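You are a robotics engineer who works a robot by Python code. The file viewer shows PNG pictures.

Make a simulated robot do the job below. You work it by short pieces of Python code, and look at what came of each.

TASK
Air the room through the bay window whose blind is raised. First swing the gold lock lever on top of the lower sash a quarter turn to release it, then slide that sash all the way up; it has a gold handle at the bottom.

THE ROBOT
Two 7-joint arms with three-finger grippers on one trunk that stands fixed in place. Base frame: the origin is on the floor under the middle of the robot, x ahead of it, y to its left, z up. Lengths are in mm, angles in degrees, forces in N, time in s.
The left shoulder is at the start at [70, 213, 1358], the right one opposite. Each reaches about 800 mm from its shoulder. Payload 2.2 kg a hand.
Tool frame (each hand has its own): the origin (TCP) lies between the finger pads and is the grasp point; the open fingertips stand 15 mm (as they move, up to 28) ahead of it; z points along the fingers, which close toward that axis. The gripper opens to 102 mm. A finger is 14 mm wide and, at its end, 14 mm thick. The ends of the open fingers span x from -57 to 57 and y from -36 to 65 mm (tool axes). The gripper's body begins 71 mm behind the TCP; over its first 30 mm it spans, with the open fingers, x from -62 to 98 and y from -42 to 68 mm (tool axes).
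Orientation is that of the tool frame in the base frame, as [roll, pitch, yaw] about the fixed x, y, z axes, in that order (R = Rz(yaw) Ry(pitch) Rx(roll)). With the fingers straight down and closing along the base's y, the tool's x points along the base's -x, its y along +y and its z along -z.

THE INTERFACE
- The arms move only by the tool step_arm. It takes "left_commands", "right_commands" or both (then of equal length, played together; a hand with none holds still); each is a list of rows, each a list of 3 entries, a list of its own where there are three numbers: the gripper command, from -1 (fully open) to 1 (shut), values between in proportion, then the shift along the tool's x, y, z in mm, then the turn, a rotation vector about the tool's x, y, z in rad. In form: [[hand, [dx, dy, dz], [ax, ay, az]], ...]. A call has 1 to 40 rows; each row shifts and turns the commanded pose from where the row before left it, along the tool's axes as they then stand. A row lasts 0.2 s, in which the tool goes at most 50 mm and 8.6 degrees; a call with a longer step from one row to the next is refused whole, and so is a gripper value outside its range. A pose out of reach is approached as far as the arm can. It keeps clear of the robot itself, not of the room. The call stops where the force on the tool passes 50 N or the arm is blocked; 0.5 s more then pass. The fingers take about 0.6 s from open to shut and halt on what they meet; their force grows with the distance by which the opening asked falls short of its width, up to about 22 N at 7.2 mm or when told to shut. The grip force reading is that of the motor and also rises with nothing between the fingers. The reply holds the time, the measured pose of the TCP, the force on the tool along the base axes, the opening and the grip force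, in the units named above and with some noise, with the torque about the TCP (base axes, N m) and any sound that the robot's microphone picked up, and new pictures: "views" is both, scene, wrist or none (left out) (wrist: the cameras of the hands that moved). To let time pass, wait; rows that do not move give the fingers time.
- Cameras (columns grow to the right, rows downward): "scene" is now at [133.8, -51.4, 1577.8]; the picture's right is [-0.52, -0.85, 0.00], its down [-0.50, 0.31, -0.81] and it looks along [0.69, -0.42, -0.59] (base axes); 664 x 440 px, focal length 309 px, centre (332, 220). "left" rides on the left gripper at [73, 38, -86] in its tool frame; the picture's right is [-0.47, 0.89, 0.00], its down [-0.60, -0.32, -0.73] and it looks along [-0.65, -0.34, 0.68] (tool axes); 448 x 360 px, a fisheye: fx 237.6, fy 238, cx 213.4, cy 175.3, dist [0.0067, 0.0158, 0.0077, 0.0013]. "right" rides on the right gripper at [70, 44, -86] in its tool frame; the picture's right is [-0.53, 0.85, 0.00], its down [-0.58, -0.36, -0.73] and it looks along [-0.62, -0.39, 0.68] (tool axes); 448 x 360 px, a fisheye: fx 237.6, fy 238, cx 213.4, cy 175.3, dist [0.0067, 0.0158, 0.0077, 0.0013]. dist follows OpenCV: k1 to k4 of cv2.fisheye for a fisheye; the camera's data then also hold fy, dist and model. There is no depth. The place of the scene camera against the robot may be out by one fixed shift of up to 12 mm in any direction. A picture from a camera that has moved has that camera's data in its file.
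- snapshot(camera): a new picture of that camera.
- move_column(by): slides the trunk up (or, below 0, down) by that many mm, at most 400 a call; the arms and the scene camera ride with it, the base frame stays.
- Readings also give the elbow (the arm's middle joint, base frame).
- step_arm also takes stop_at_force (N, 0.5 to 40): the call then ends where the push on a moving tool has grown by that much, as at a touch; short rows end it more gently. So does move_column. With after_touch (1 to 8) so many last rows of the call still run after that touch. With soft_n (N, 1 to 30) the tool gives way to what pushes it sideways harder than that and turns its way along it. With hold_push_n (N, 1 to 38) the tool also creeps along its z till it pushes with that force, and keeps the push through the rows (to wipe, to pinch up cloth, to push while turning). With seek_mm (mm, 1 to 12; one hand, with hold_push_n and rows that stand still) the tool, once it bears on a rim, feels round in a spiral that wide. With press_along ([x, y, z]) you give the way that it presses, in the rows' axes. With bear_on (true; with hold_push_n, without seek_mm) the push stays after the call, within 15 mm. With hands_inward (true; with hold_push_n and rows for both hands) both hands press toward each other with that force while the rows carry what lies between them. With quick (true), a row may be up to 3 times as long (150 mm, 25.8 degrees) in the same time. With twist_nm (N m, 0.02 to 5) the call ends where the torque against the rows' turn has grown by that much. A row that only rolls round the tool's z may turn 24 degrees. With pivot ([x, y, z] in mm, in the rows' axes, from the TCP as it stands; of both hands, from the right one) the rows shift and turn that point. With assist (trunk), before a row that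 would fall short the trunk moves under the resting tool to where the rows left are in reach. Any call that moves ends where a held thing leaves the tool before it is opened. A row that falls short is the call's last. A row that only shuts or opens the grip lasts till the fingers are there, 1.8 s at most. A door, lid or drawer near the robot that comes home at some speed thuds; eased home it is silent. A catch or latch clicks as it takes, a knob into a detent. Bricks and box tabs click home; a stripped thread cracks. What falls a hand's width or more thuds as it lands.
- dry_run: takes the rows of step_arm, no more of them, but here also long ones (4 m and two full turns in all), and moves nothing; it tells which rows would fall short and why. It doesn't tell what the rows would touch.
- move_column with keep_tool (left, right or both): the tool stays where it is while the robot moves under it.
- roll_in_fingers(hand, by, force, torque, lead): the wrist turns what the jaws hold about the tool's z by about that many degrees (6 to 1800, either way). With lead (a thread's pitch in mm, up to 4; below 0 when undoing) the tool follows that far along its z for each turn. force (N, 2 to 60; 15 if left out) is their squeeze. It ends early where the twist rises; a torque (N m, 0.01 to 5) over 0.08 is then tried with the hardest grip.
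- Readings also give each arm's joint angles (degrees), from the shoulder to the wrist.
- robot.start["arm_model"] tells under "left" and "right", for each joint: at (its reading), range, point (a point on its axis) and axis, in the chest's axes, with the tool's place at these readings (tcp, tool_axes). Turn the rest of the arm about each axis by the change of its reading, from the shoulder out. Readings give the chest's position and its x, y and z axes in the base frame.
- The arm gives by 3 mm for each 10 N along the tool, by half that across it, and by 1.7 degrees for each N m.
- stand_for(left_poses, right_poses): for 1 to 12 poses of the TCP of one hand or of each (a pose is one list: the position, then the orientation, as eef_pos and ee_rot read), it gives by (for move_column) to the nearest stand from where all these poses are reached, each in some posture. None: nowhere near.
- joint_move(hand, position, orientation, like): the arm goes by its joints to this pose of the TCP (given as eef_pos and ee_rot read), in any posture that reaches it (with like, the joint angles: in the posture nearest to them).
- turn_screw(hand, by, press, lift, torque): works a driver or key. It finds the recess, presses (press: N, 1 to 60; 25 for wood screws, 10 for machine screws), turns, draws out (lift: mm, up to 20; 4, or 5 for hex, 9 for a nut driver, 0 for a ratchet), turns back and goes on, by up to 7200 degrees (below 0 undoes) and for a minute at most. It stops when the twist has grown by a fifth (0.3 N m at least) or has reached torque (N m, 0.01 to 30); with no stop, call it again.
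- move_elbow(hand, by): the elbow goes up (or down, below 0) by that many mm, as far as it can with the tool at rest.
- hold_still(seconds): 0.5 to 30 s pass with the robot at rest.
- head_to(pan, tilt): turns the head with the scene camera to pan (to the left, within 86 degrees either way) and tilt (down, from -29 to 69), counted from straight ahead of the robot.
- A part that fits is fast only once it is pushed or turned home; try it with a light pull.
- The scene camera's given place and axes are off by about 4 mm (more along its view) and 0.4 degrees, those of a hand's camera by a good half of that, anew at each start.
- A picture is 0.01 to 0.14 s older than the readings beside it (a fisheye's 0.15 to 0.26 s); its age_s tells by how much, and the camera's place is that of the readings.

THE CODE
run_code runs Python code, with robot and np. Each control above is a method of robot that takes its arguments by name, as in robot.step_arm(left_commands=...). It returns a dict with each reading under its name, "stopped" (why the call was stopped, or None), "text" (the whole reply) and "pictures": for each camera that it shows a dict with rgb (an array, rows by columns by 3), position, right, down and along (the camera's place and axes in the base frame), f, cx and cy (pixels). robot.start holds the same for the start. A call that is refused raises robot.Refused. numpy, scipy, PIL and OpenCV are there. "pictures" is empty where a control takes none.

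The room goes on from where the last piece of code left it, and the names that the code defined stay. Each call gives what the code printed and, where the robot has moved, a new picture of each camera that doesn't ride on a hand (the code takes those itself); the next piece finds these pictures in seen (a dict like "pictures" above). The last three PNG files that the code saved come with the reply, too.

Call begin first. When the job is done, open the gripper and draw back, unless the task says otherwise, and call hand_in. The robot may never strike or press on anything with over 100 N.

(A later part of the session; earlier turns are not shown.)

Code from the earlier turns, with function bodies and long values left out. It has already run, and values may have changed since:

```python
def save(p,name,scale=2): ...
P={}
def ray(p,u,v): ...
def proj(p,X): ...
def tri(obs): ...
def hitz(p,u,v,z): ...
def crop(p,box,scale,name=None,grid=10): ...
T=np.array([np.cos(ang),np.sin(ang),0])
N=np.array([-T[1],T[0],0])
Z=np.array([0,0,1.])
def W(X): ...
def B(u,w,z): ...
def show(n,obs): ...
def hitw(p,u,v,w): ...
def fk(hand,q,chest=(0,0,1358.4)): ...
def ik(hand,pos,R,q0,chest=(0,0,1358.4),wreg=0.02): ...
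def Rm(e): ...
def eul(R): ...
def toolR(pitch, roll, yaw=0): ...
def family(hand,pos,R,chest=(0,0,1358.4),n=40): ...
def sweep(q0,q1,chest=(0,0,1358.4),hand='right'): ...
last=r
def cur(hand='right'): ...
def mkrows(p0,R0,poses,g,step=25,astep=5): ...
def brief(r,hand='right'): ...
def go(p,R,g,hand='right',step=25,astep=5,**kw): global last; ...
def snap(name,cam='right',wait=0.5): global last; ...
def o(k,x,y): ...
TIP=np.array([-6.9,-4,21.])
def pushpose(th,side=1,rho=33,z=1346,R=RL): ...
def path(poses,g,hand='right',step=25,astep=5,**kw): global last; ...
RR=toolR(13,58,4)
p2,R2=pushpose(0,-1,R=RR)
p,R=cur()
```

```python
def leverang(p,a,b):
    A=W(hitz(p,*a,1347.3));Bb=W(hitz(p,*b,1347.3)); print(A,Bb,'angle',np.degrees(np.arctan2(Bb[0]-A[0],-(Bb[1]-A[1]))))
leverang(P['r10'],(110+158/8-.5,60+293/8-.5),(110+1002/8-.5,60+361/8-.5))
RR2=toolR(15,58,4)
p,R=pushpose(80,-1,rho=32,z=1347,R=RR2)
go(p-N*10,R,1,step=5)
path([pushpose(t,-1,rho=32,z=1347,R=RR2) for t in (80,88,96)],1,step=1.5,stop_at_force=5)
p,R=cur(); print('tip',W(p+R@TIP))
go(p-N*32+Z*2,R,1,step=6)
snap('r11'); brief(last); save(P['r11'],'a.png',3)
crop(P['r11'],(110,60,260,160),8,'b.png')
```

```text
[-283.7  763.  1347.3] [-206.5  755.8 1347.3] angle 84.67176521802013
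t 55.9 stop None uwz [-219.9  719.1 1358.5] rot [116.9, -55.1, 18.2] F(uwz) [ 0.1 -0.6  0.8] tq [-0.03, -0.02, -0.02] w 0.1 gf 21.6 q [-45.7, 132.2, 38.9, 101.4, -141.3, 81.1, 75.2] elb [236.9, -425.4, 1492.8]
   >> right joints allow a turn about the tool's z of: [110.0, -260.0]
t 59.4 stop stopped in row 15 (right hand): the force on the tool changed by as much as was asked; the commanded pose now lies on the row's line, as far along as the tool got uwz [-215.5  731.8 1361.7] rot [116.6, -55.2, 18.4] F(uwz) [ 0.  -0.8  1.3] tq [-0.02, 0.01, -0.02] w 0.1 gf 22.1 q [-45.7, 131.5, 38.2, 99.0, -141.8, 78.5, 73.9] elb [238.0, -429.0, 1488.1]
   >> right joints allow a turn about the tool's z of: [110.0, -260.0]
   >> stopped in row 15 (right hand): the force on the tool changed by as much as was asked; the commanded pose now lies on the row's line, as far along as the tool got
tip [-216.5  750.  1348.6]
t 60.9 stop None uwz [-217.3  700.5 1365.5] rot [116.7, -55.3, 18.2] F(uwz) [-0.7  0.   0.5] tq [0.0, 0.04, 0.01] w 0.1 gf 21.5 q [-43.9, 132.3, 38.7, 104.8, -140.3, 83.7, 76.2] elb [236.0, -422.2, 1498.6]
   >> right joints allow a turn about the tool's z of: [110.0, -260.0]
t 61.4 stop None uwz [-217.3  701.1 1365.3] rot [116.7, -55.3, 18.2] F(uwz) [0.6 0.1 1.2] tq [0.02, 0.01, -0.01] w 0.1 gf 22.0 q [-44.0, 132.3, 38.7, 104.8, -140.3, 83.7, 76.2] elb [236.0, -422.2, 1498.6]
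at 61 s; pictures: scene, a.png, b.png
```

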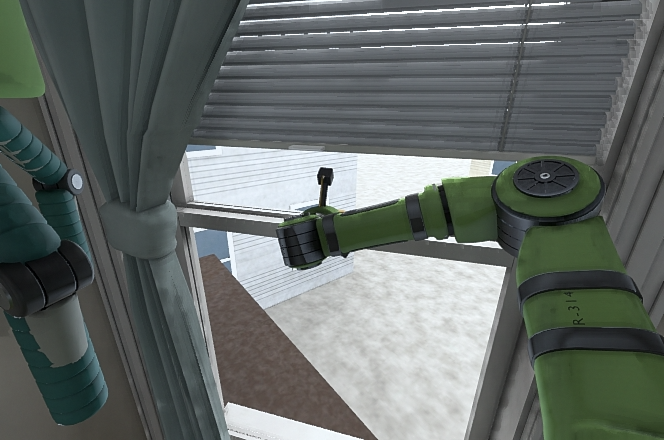

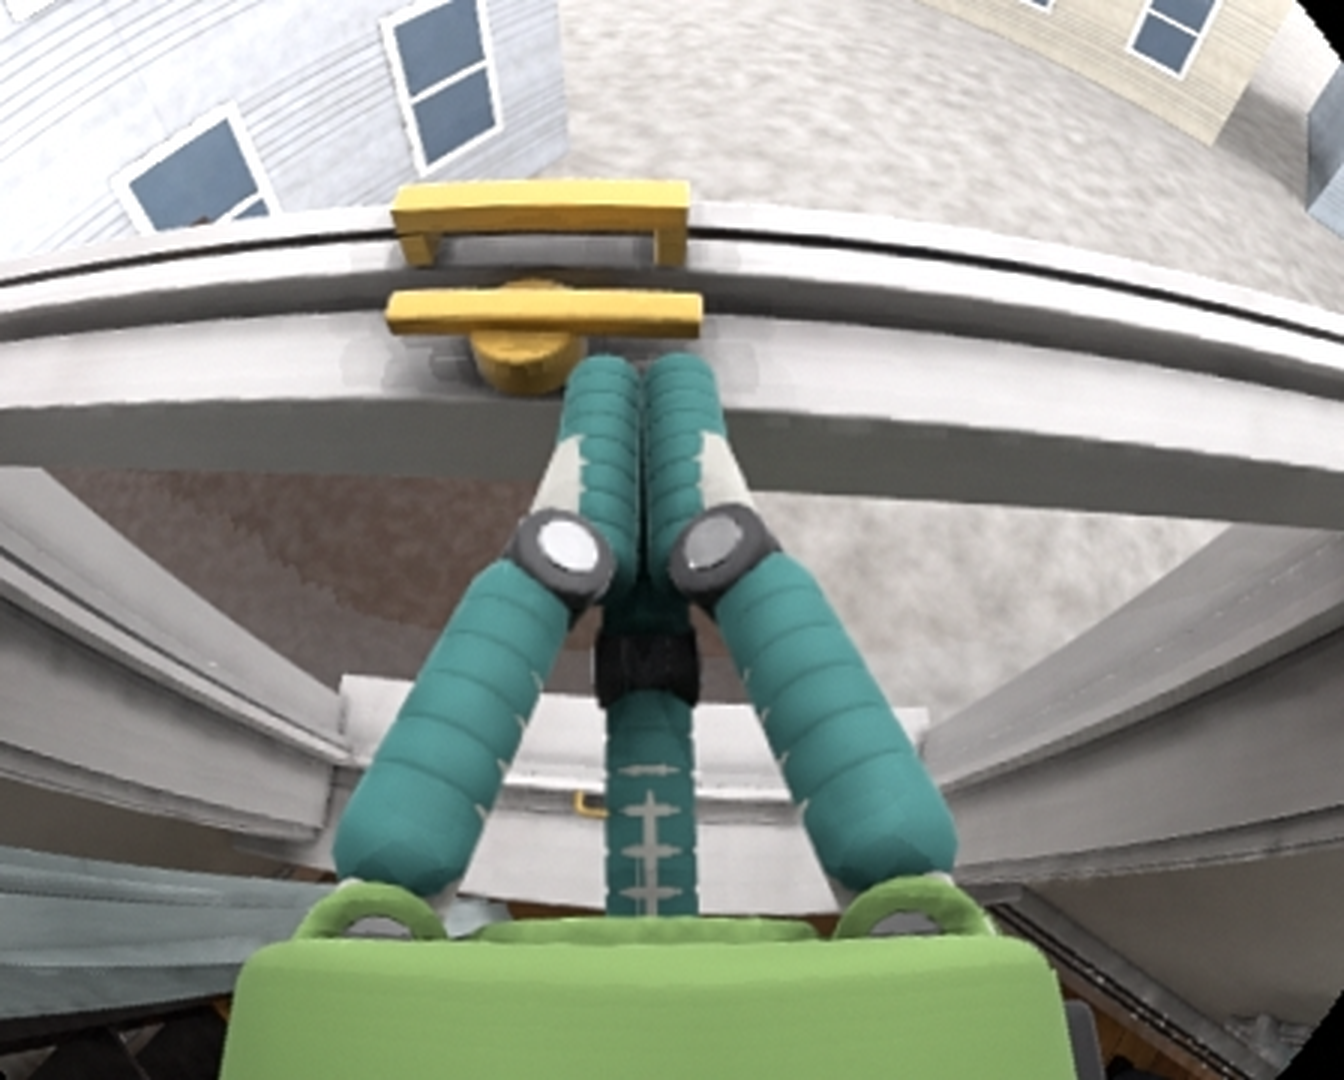

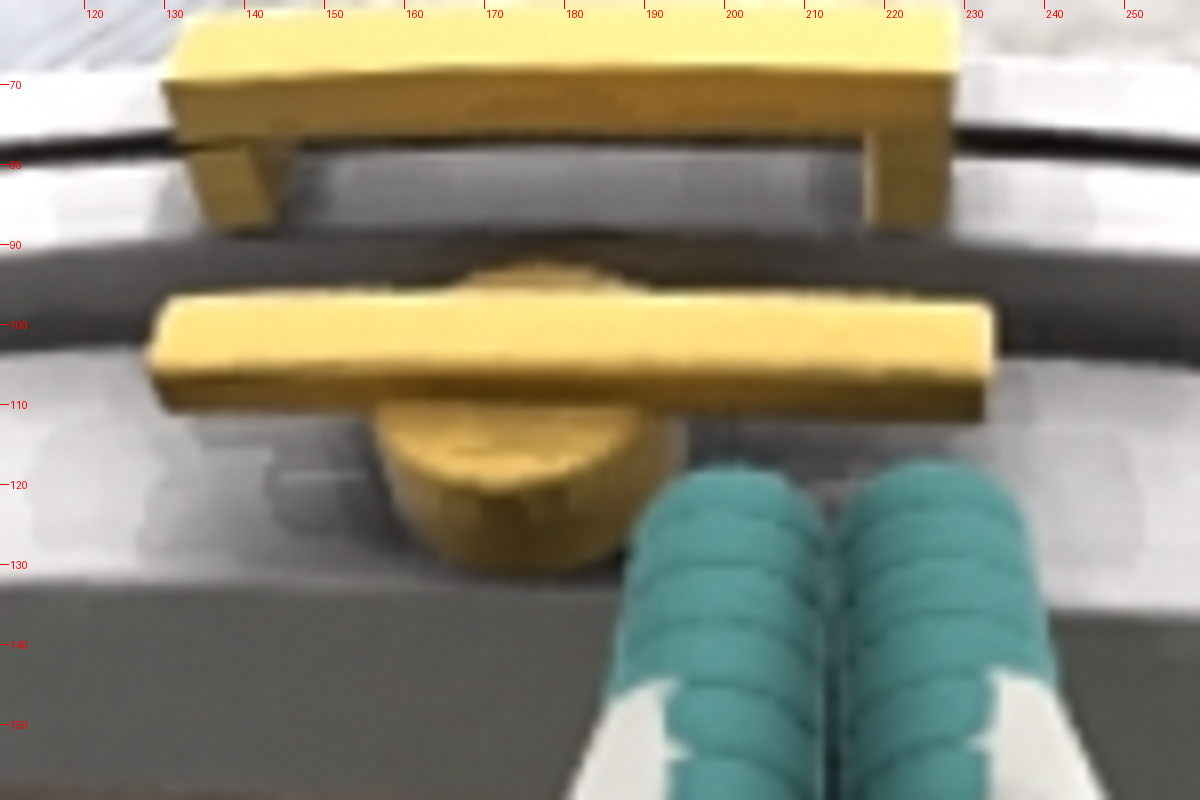

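```python
leverang(P['r11'],(110+150/8-.5,60+368/8-.5),(110+992/8-.5,60+376/8-.5))
p,R=cur()
go(p-N*70,R,1,step=15)
RH=toolR(18,0,10)
go(B(-235,620,1340),RH,-0.2,step=15)
last=robot.move_column(by=-380); brief(last)
r=robot.head_to(pan=-40,tilt=40); save(r['pictures']['scene'],'a.png')
snap('r12'); save(P['r12'],'b.png',2)
print(last['text'])
```

```text
[-284.1  759.2 1347.3] [-207.5  759.9 1347.3] angle 90.52357610011076
t 63.1 stop None uwz [-215.2  633.8 1363. ] rot [116.8, -55.3, 18.2] F(uwz) [-0.2 -1.  -0.1] tq [0.0, -0.01, 0.01] w 0.1 gf 22.1 q [-41.5, 135.0, 40.7, 117.0, -136.1, 94.6, 82.8] elb [233.5, -413.9, 1512.0]
   >> right joints allow a turn about the tool's z of: [100.0, -260.0]
t 66.2 stop None uwz [-237.   617.8 1342.2] rot [108.3, 0.3, 47.1] F(uwz) [-0.1  0.4 -0.2] tq [-0.03, 0.02, -0.02] w 58.8 gf 0.0 q [-40.5, 137.3, 37.8, 118.8, -134.6, 87.6, 26.5] elb [239.1, -409.0, 1520.5]
   >> right joints allow a turn about the tool's z of: [160.0, -200.0]
t 71.2 stop None uwz [-237.6  618.3  964.1] rot [108.3, 0.2, 46.9] F(uwz) [-0.9  0.3  0.9] tq [0.02, 0.0, -0.03] w 58.8 gf 0.0 q [-41.1, 137.0, 38.4, 118.8, -135.0, 88.1, 26.5] elb [240.5, -404.3, 1141.7]
time: 73.0
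left_eef_pos: [284.8, -22.5, 1146.8]
left_ee_rot: [-179.9, 0.0, -180.0]
left_force: [-1.0, -0.6, 0.1]
left_mean force: [-0.11, 0.24, 0.18]
left_wrist_torque: [0.03, -0.03, 0.0]
left_width: 100.1
left_grasp_force: 0.1
left_joint angles: [142.0, 6.5, -77.2, 74.9, -39.8, 114.8, -93.7]
left_elbow: [250.0, 218.5, 1222.2]
right_eef_pos: [559.1, -351.9, 961.7]
right_ee_rot: [108.3, 0.3, 46.9]
right_force: [-0.1, -0.9, 0.4]
right_mean force: [-0.09, -0.2, -0.12]
right_wrist_torque: [0.03, 0.0, 0.01]
right_width: 58.8
right_grasp_force: 0.1
right_joint angles: [-41.2, 137.0, 38.4, 118.8, -135.1, 88.1, 26.6]
right_elbow: [240.5, -404.3, 1141.7]
trunk travel left (down, up): [-515.0, 425.0]
chest position: [-0.6, 0.0, 981.1]
chest axes: [[1.0, 0.0, 0.0], [0.0, 1.0, 0.0], [0.0, 0.0, 1.0]]
head pan, tilt: [-40.0, 40.1]
at 73 s; pictures: scene, a.png, b.png
```

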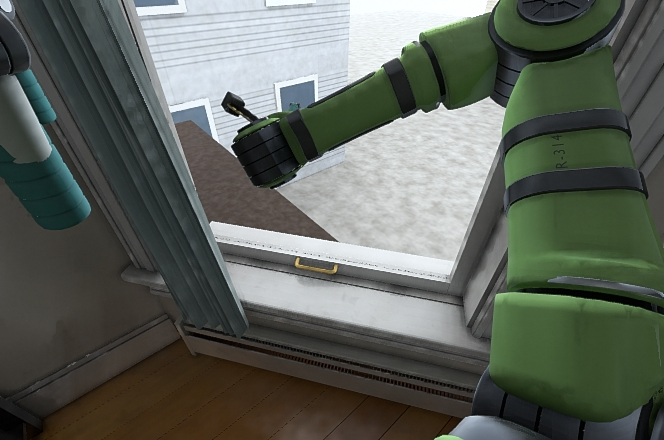

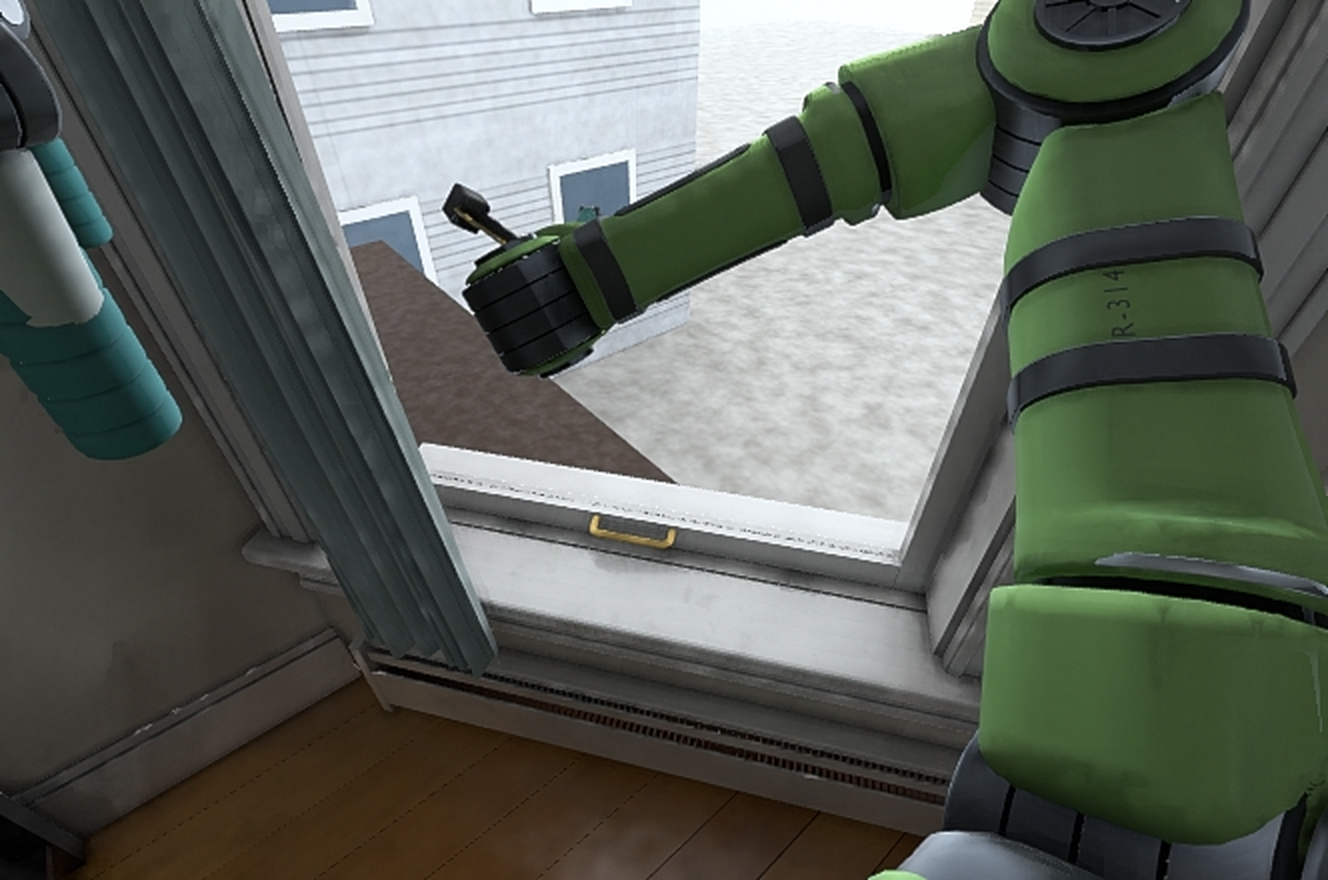

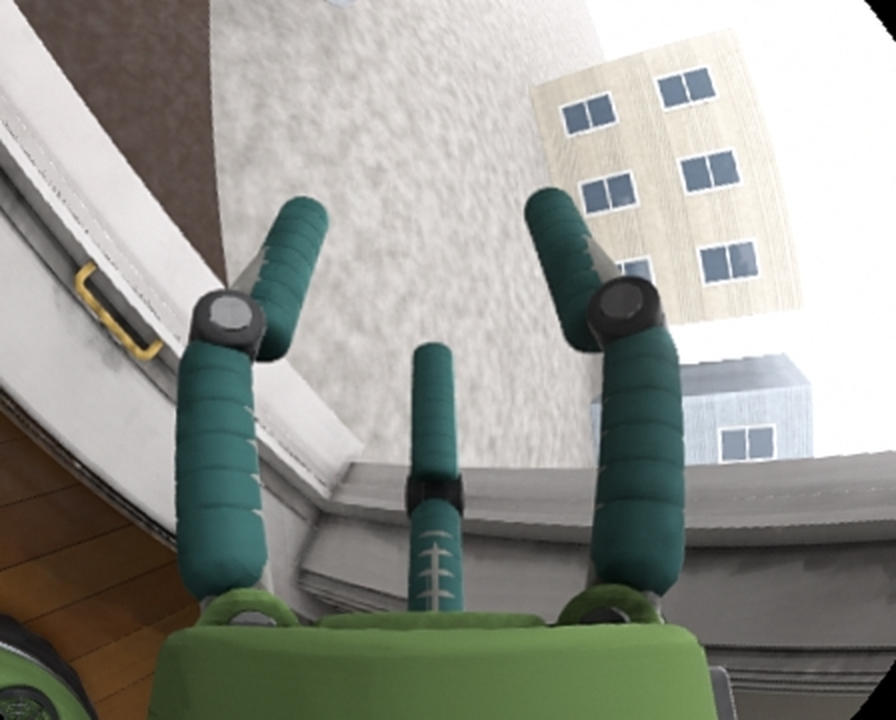

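```python
last=robot.move_column(by=-350); brief(last)
snap('r13'); 
go(B(-255,650,560),toolR(20,0,5),-0.2,step=15,stop_at_force=8)
snap('r14'); brief(last)
r=robot.head_to(pan=-40,tilt=30); P['s9']=r['pictures']['scene']; save(P['s9'],'a.png')
save(P['r13'],'b.png',3);save(P['r14'],'c.png',3)
```

```text
t 77.8 stop None uwz [-237.2  617.6  614.2] rot [108.3, 0.3, 46.9] F(uwz) [-0.9 -0.1 -0.5] tq [0.03, 0.04, 0.02] w 58.8 gf 0.1 q [-40.9, 137.0, 38.5, 118.7, -134.7, 88.0, 26.1] elb [238.0, -407.1, 789.7]
t 81.5 stop None uwz [-253.5  651.6  558.8] rot [109.9, -0.1, 41.8] F(uwz) [-0.6 -0.5 -0.1] tq [-0.01, -0.03, -0.01] w 58.8 gf 0.0 q [-51.4, 141.6, 37.5, 107.7, -135.4, 85.5, 31.5] elb [280.9, -385.6, 763.7]
   >> right joints allow a turn about the tool's z of: [150.0, -200.0]
t 82.0 stop None uwz [-253.4  651.6  558.7] rot [110.0, -0.1, 41.8] F(uwz) [-0.2 -0.5 -0.1] tq [0.02, 0.01, 0.01] w 58.8 gf 0.2 q [-51.4, 141.6, 37.5, 107.8, -135.4, 85.5, 31.5] elb [277.4, -387.2, 762.1]
at 83 s; pictures: scene, a.png, b.png, c.png
```

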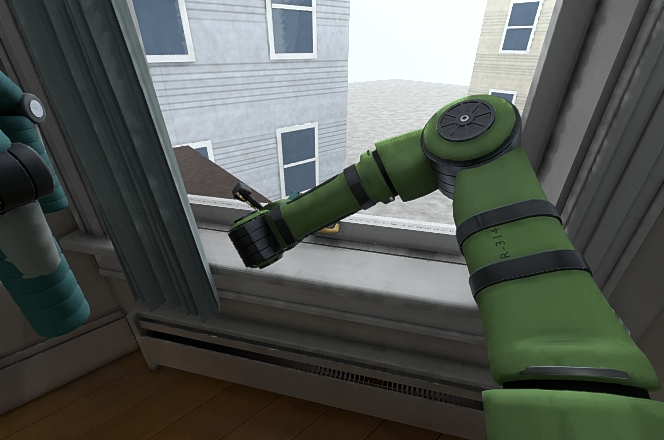

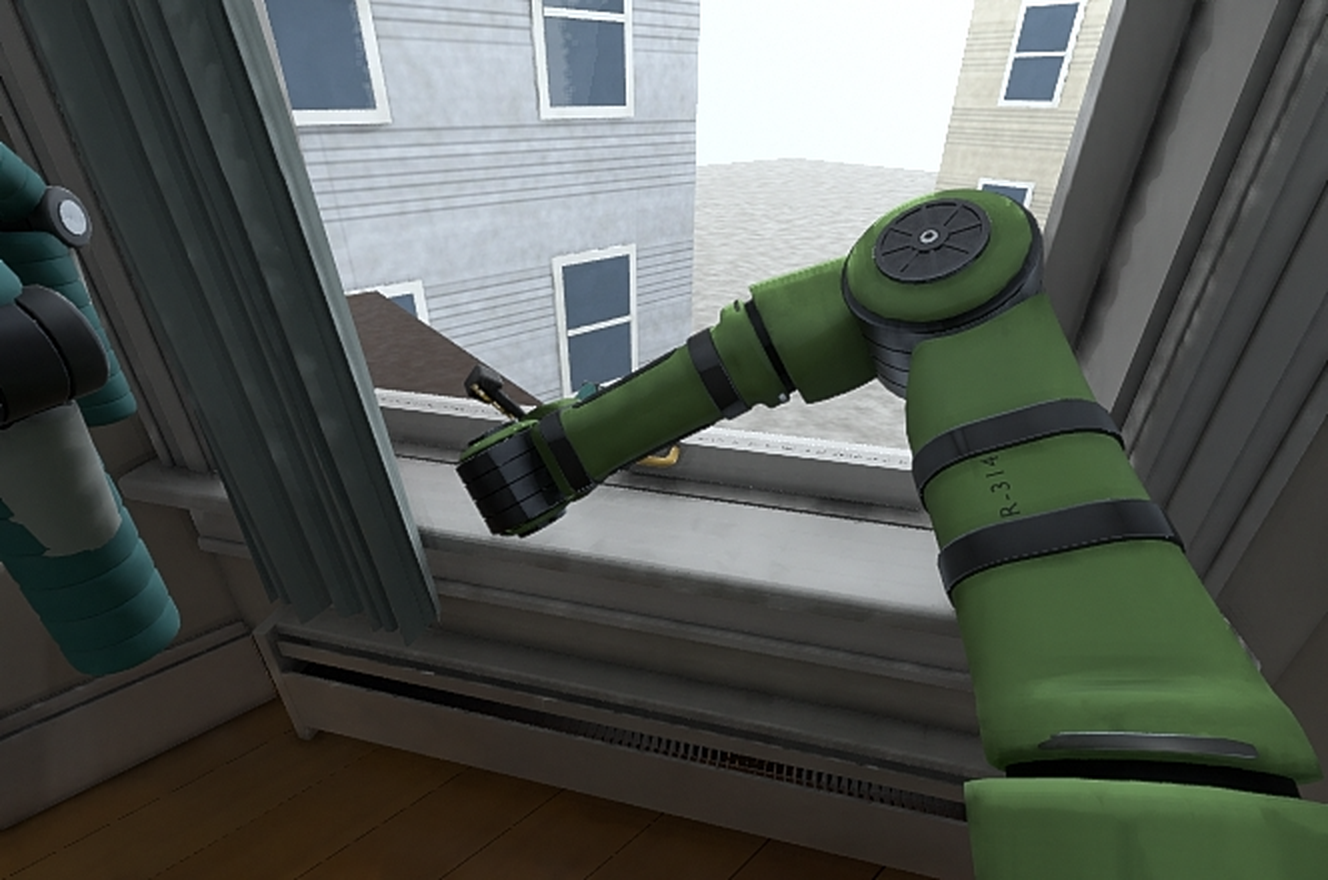

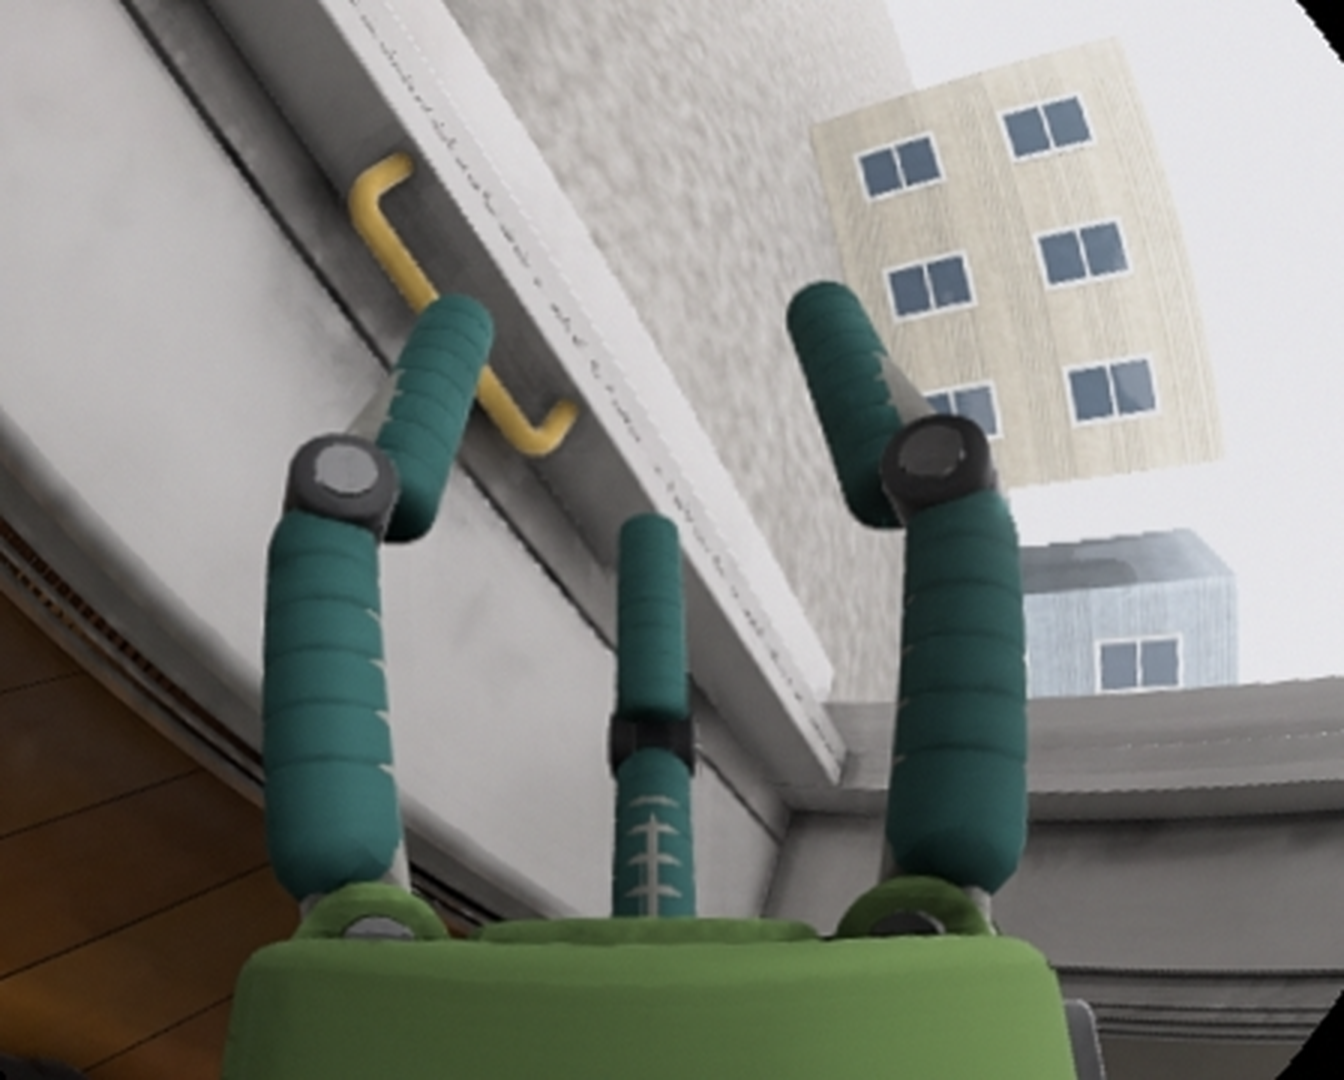

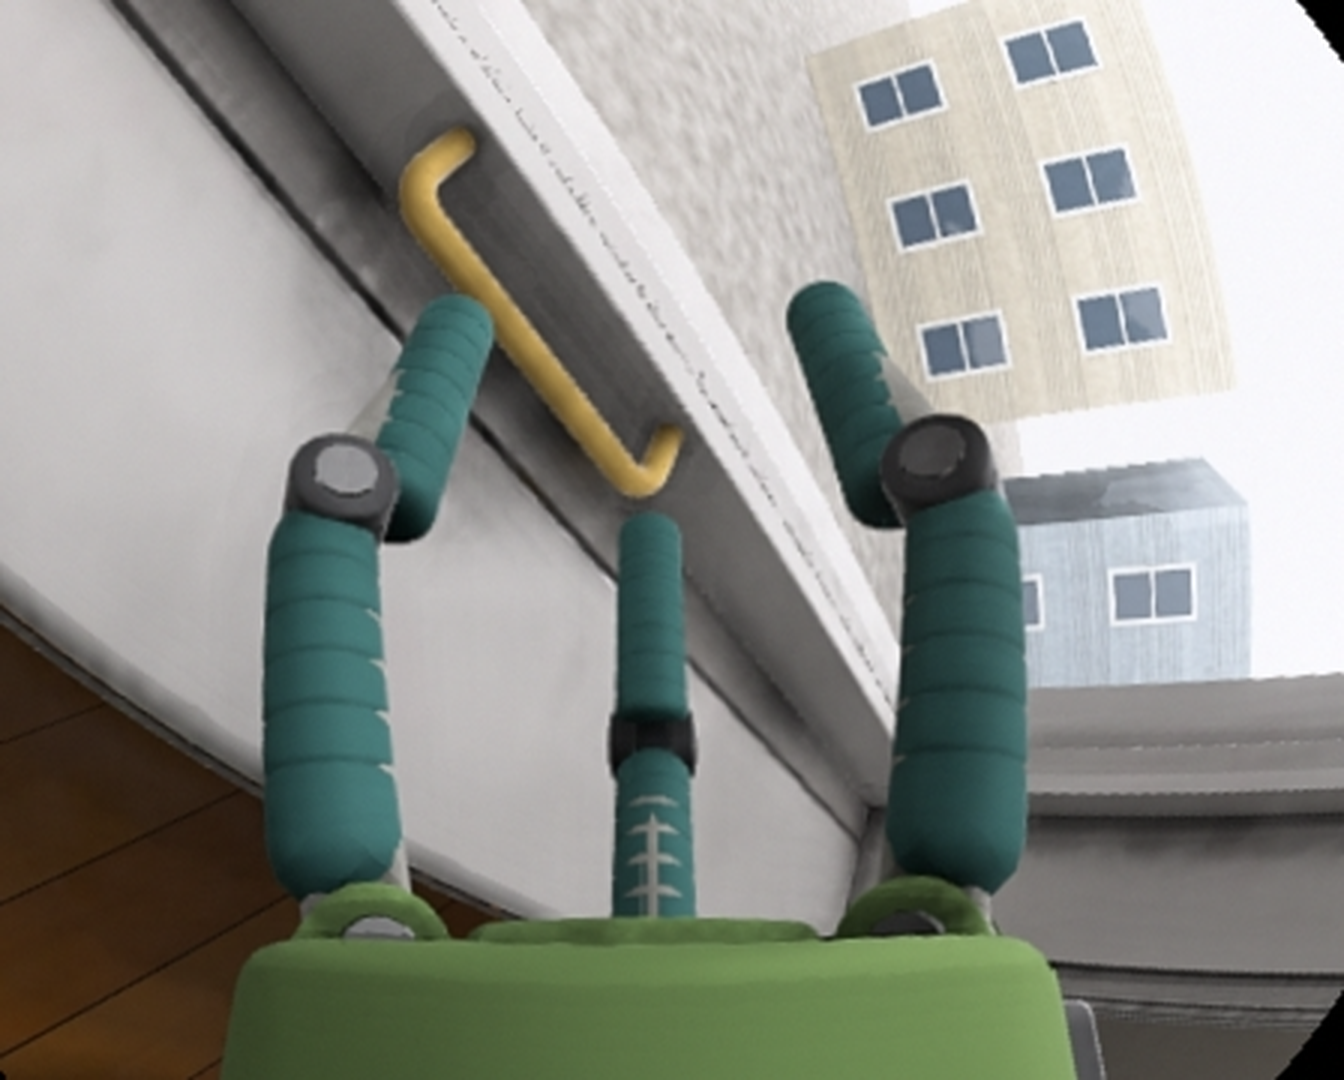

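```python
go(B(-185,640,520),toolR(20,0,5),-0.2,step=10,stop_at_force=6)
snap('r15'); save(P['r15'],'a.png',3)
snap('l1','left',0); save(P['l1'],'b.png',3)
```

```text
t 86.7 stop None uwz [-185.3  637.4  518.6] rot [109.8, -0.2, 41.8] F(uwz) [ 0.1 -0.6  0. ] tq [-0.03, 0.03, -0.03] w 58.8 gf 0.2 q [-49.4, 131.9, 30.9, 122.0, -144.5, 90.2, 37.8] elb [245.5, -429.5, 748.4]
   >> right joints allow a turn about the tool's z of: [140.0, -220.0]
at 87 s; pictures: scene, a.png, b.png
```

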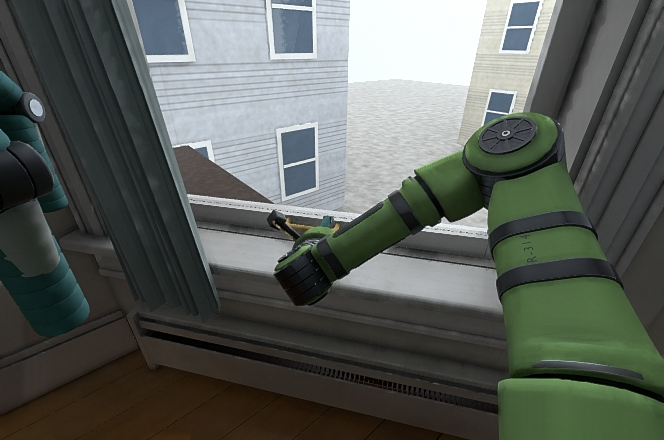

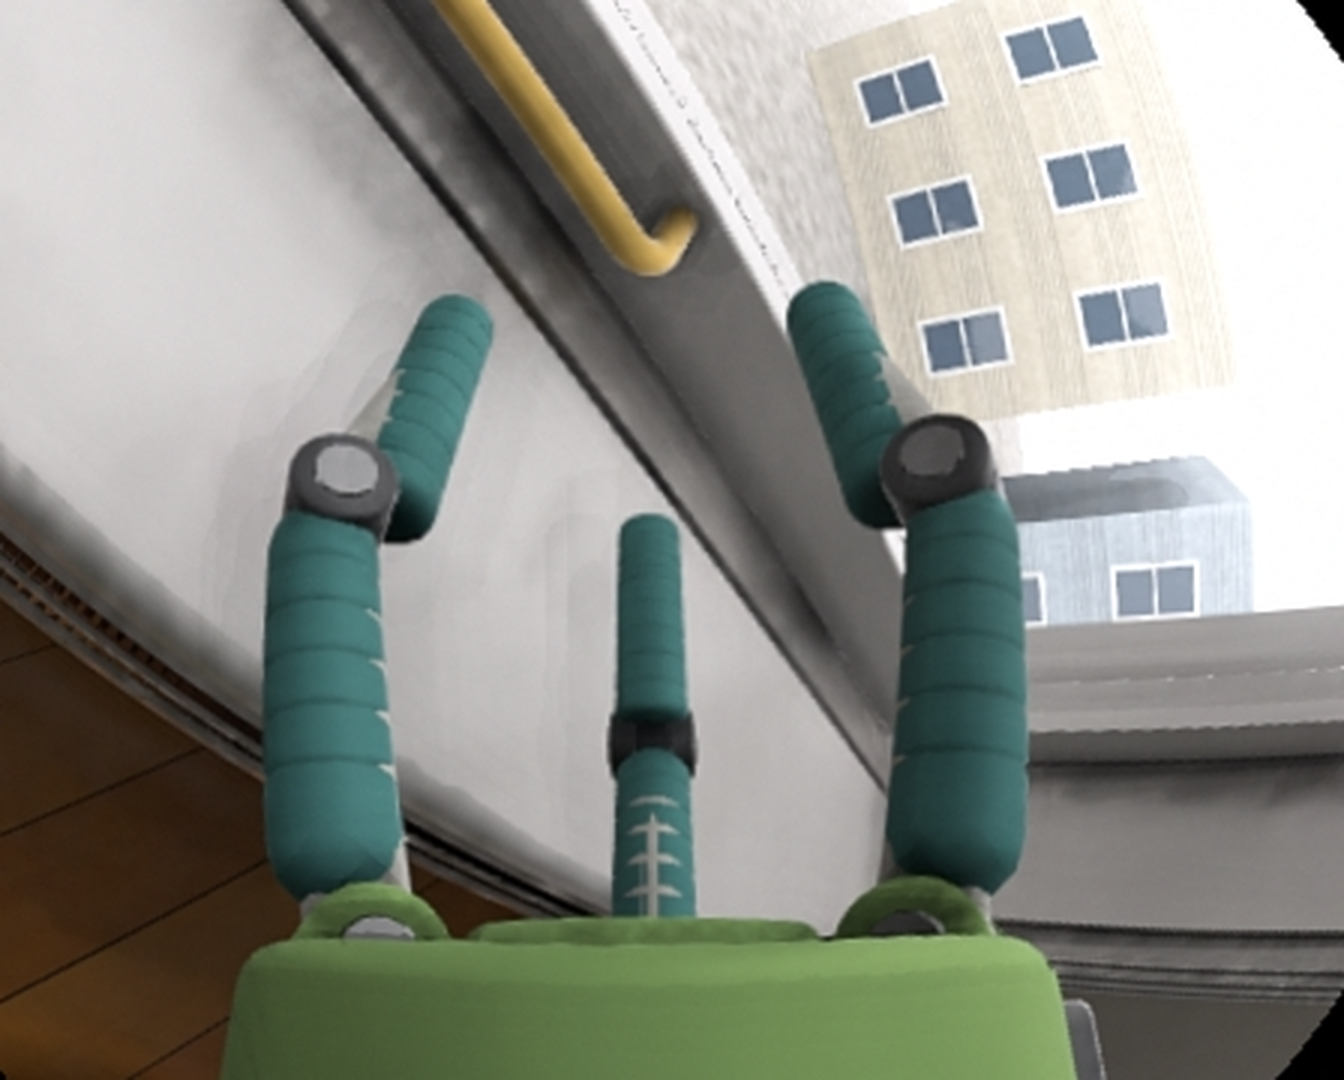

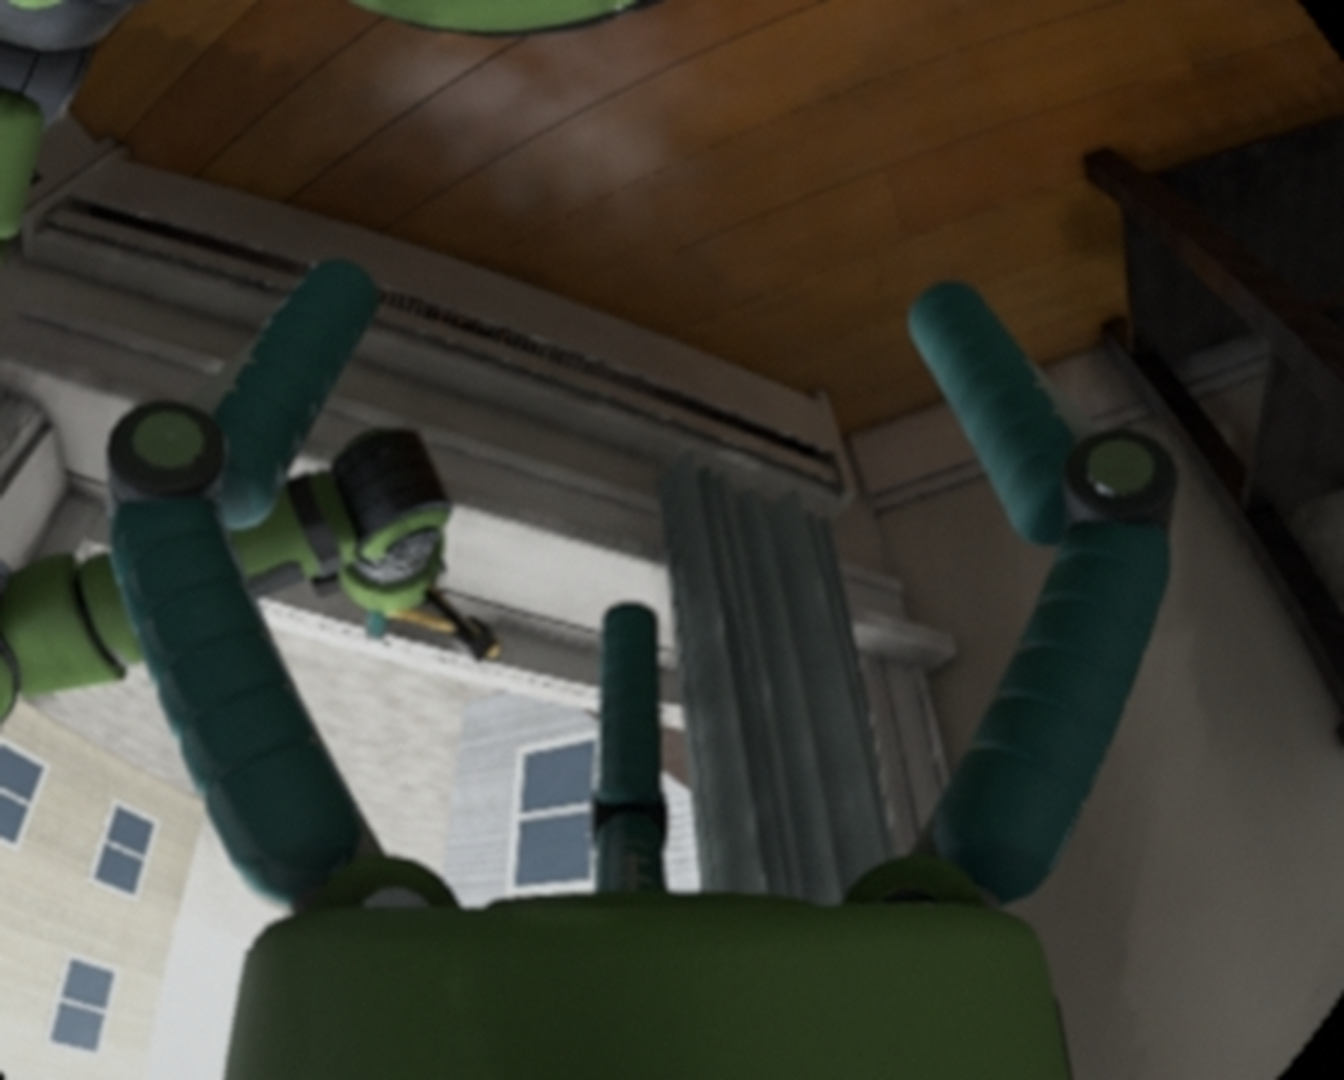

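```python
def o3(k,x,y): return (P[k],x/3-.5,y/3-.5)
show('R corner',[o3('r13',540,440),o3('r14',639,480),o3('r15',650,254)])
show('R base',[o3('r13',567,410),o3('r14',671,434),o3('r15',683,220)])
show('L corner',[o3('r13',365,200),o3('r14',419,192),(P['r12'],40.5,139.5)])
show('L base',[o3('r13',401,165),o3('r14',461,143),(P['r12'],44.5,133.5)])
# lines parallel to T: intersect in the (w,z) plane
def line2(obs):
    A=np.zeros((2,2));b=np.zeros(2);L=[]
    for p,u,v in obs:
        oo,d=ray(p,u,v); oo=np.array([oo@N,oo[2]]); d=np.array([d@N,d[2]]); d/=np.linalg.norm(d)
        M=np.eye(2)-np.outer(d,d);A+=M;b+=M@oo;L.append((M,oo))
    x=np.linalg.solve(A,b); return x.round(1),[round(np.linalg.norm(M@(x-oo)),1) for M,oo in L]
print('bar',line2([o3('r13',408,280),o3('r14',545,375),o3('r15',545,122),(P['s8'],296,246.5),(P['s7'],313,405)][:3]))
print('sill seam',line2([o3('r13',300,248),o3('r14',300,222),o3('r15',520,298)]))
print('sash bottom',line2([o3('r13',290,128),o3('r14',330,130),o3('r15',560,238)]))
print('rail top edge',line2([o3('r13',520,318),o3('r14',600,290),o3('r15',660,125)]))
for k,(x,y) in [('r13',(300,248)),('r14',(300,222)),('r15',(520,298))]: print(k,W(P[k]['position']))
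a=hitw(*o3('r15',528,130),712);b=hitw(*o3('r15',562,110),712);print(W(a),W(b))
```

```text
R corner [ 586.7 -464.4  490.3] uwz [-191.6  723.3  490.3] [array([-0.4,  0.9]), array([ 0.7, -0.8]), array([-0.2, -0.3])]
R base [ 598.8 -483.3  492.2] uwz [-190.   745.7  492.2] [array([0.5, 0.5]), array([-0.5, -0.1]), array([-0. , -0.6])]
L corner [ 680.9 -399.4  483.8] uwz [-306.   727.7  483.8] [array([0.5, 0. ]), array([-1.1, -1. ]), array([0.2, 0.4])]
L base [ 691.  -406.8  496.4] uwz [-309.6  739.7  496.4] [array([ 0.1, -0.1]), array([-0.6, -0.7]), array([0.2, 0.3])]
bar (array([716.6, 490.2]), [np.float64(0.3), np.float64(0.3), np.float64(0.0)])
sill seam (array([717.3, 448.3]), [np.float64(0.5), np.float64(0.5), np.float64(0.0)])
sash bottom (array([748.3, 449. ]), [np.float64(0.2), np.float64(0.2), np.float64(0.0)])
rail top edge (array([740.3, 504.4]), [np.float64(1.1), np.float64(1.4), np.float64(0.4)])
r13 [-292.4  540.2  681.3]
r14 [-314.4  580.3  629.6]
r15 [-248.4  566.8  589.8]
[-237.  712.  488.] [-237.   712.   498.9]
at 87 s; pictures: none, as the robot has not moved
```

```python
RG=toolR(16,0,3)
BAR=B(-249.5,718,490.2); OFF=np.array([0,4.1,8.])
pg=BAR-RG@OFF; print(W(pg))
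go(pg-RG[:,2]*55,RG,-0.05,step=10,stop_at_force=6)
go(pg-RG[:,2]*25,RG,-0.05,step=5,stop_at_force=5)
snap('r16'); save(P['r16'],'a.png',3)
go(pg,RG,-0.05,step=3,stop_at_force=4)
snap('r17'); brief(last); save(P['r17'],'b.png',3)
p,R=cur(); print(R.T@(BAR-p))
```

```text
[-249.   709.2  488.5]
t 90.4 stop None uwz [-247.8  658.3  505.4] rot [105.6, 0.1, 40.0] F(uwz) [-0.2  0.3 -0.3] tq [0.01, -0.03, 0.02] w 51.7 gf 0.1 q [-60.3, 144.0, 34.8, 105.8, -142.8, 88.7, 40.7] elb [303.1, -376.7, 732.3]
   >> right joints allow a turn about the tool's z of: [130.0, -210.0]
t 92.1 stop None uwz [-248.3  685.4  495.1] rot [106.1, 0.2, 40.0] F(uwz) [-0.4 -0.4 -1.1] tq [0.03, -0.03, 0.0] w 51.7 gf 0.1 q [-62.0, 143.3, 33.7, 100.6, -144.1, 83.8, 39.4] elb [301.5, -382.7, 726.5]
   >> right joints allow a turn about the tool's z of: [130.0, -210.0]
t 94.9 stop None uwz [-248.   708.9  486.8] rot [106.0, 0.0, 39.5] F(uwz) [0.1 0.9 0.6] tq [-0.01, 0.0, 0.0] w 51.7 gf 0.1 q [-63.8, 143.2, 32.9, 95.4, -144.9, 79.8, 38.6] elb [306.8, -383.3, 715.7]
   >> right joints allow a turn about the tool's z of: [130.0, -210.0]
t 95.5 stop None uwz [-248.  709.  487.] rot [106.0, 0.0, 39.5] F(uwz) [ 0.4 -0.4  0.4] tq [0.01, 0.02, 0.0] w 51.7 gf 0.1 q [-63.8, 143.2, 32.9, 95.4, -144.9, 79.8, 38.5] elb [306.8, -383.3, 715.7]
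[1.09097931 5.56322619 7.7918185 ]
at 95 s; pictures: scene, a.png, b.png
```

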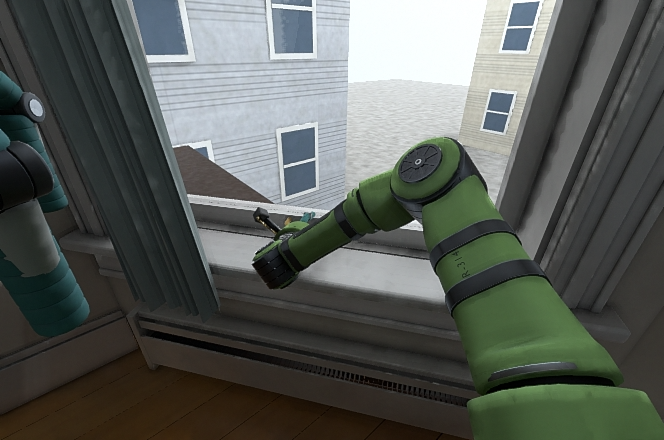

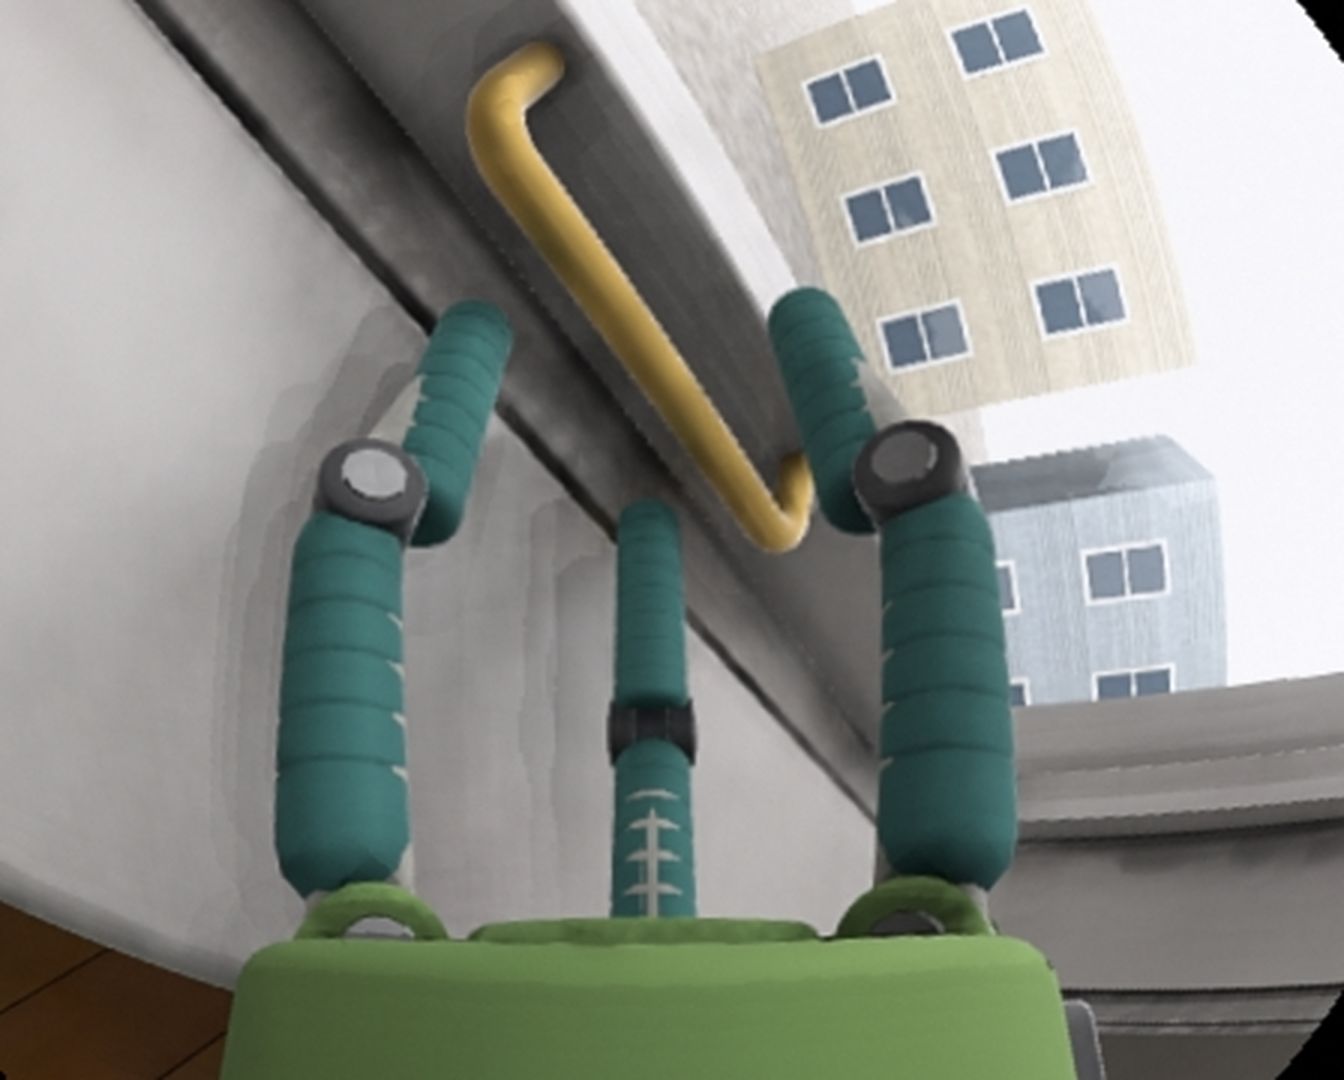

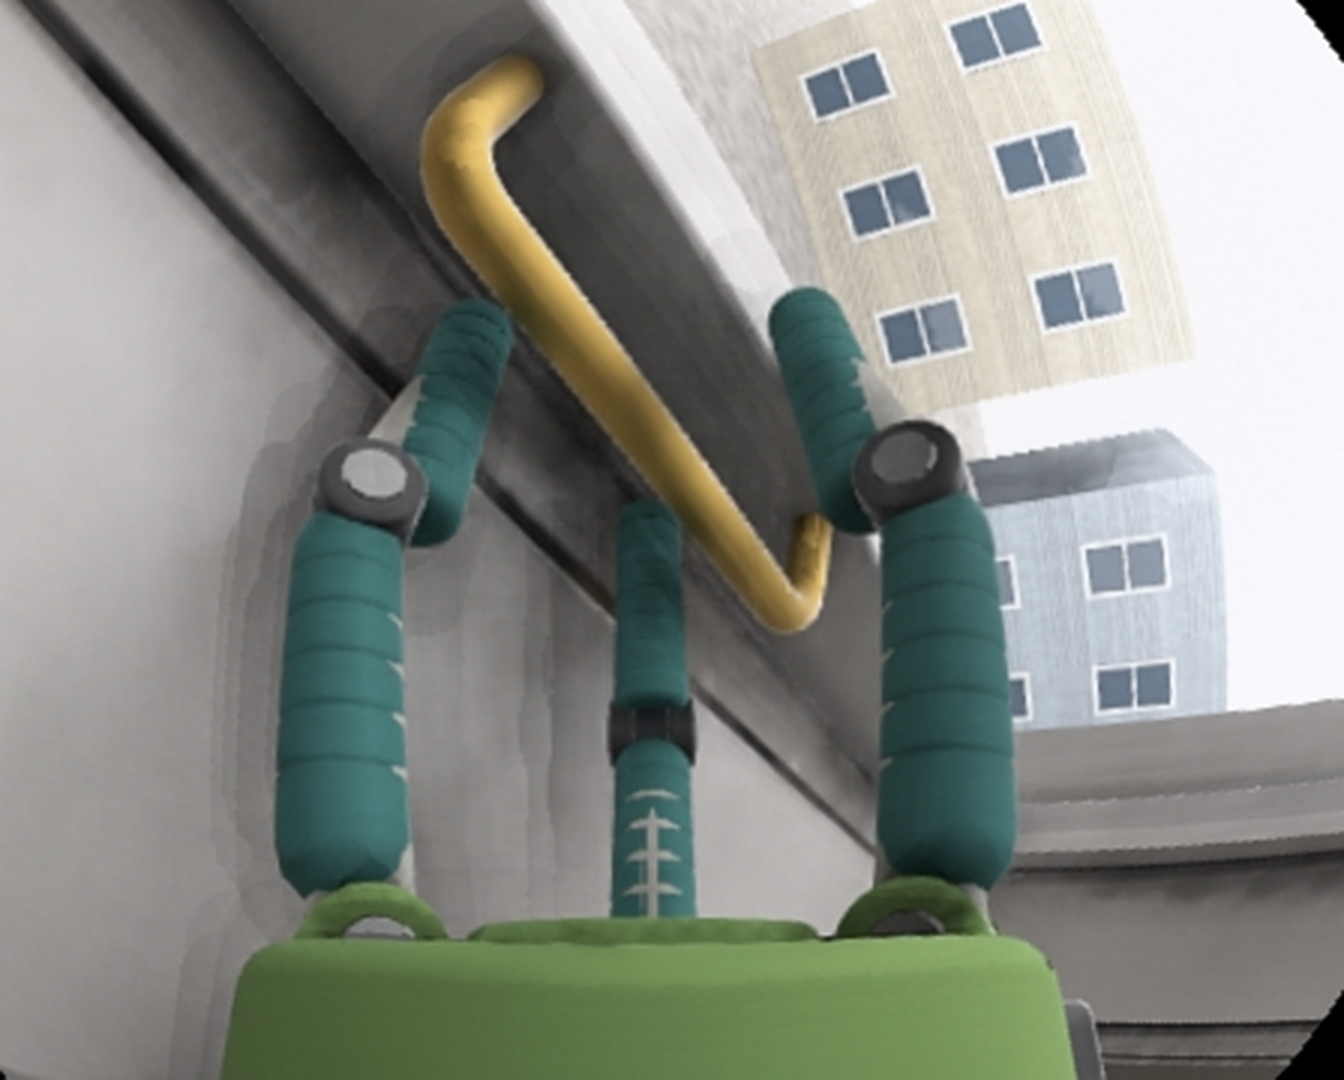

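```python
def mv(d,g,n=1,hand='right',**kw):
    global last
    p,R=cur(hand)
    rows=[[g,(R.T@np.array(d,float)/n).tolist(),[0,0,0]] for _ in range(n)]
    last=robot.step_arm(**{hand+'_commands':rows},**kw); brief(last,hand); return last
mv(Z*1.5+N*2,-0.05,2,stop_at_force=4)
last=robot.step_arm(right_commands=[[g,[0,0,0],[0,0,0]] for g in (0.2,0.4,0.55,0.7,1,1,1)]); brief(last)
snap('r18'); brief(last); save(P['r18'],'a.png',3)
```

```text
t 96.2 stop None uwz [-248.4  711.3  489.5] rot [106.0, 0.0, 39.5] F(uwz) [ 1.  -1.5  0.2] tq [-0.03, 0.01, 0.02] w 51.7 gf 0.2 q [-63.6, 143.1, 32.9, 95.2, -144.7, 79.6, 38.2] elb [304.4, -380.1, 717.5]
   >> right joints allow a turn about the tool's z of: [130.0, -210.0]
t 98.5 stop None uwz [-246.8  710.6  488.2] rot [106.3, -0.2, 39.2] F(uwz) [ 3.  -2.7  0.4] tq [0.08, -0.2, 0.02] w 14.6 gf 19.3 q [-63.6, 143.0, 32.9, 95.3, -144.7, 79.5, 38.6] elb [302.7, -383.7, 717.3]
   >> right joints allow a turn about the tool's z of: [130.0, -210.0]
t 99.0 stop None uwz [-246.8  710.6  488.2] rot [106.3, -0.1, 39.2] F(uwz) [ 3.3 -2.6  1.1] tq [0.05, -0.15, 0.03] w 14.6 gf 19.1 q [-63.6, 143.0, 32.9, 95.3, -144.7, 79.5, 38.5] elb [302.7, -383.7, 717.3]
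at 99 s; pictures: scene, a.png
```

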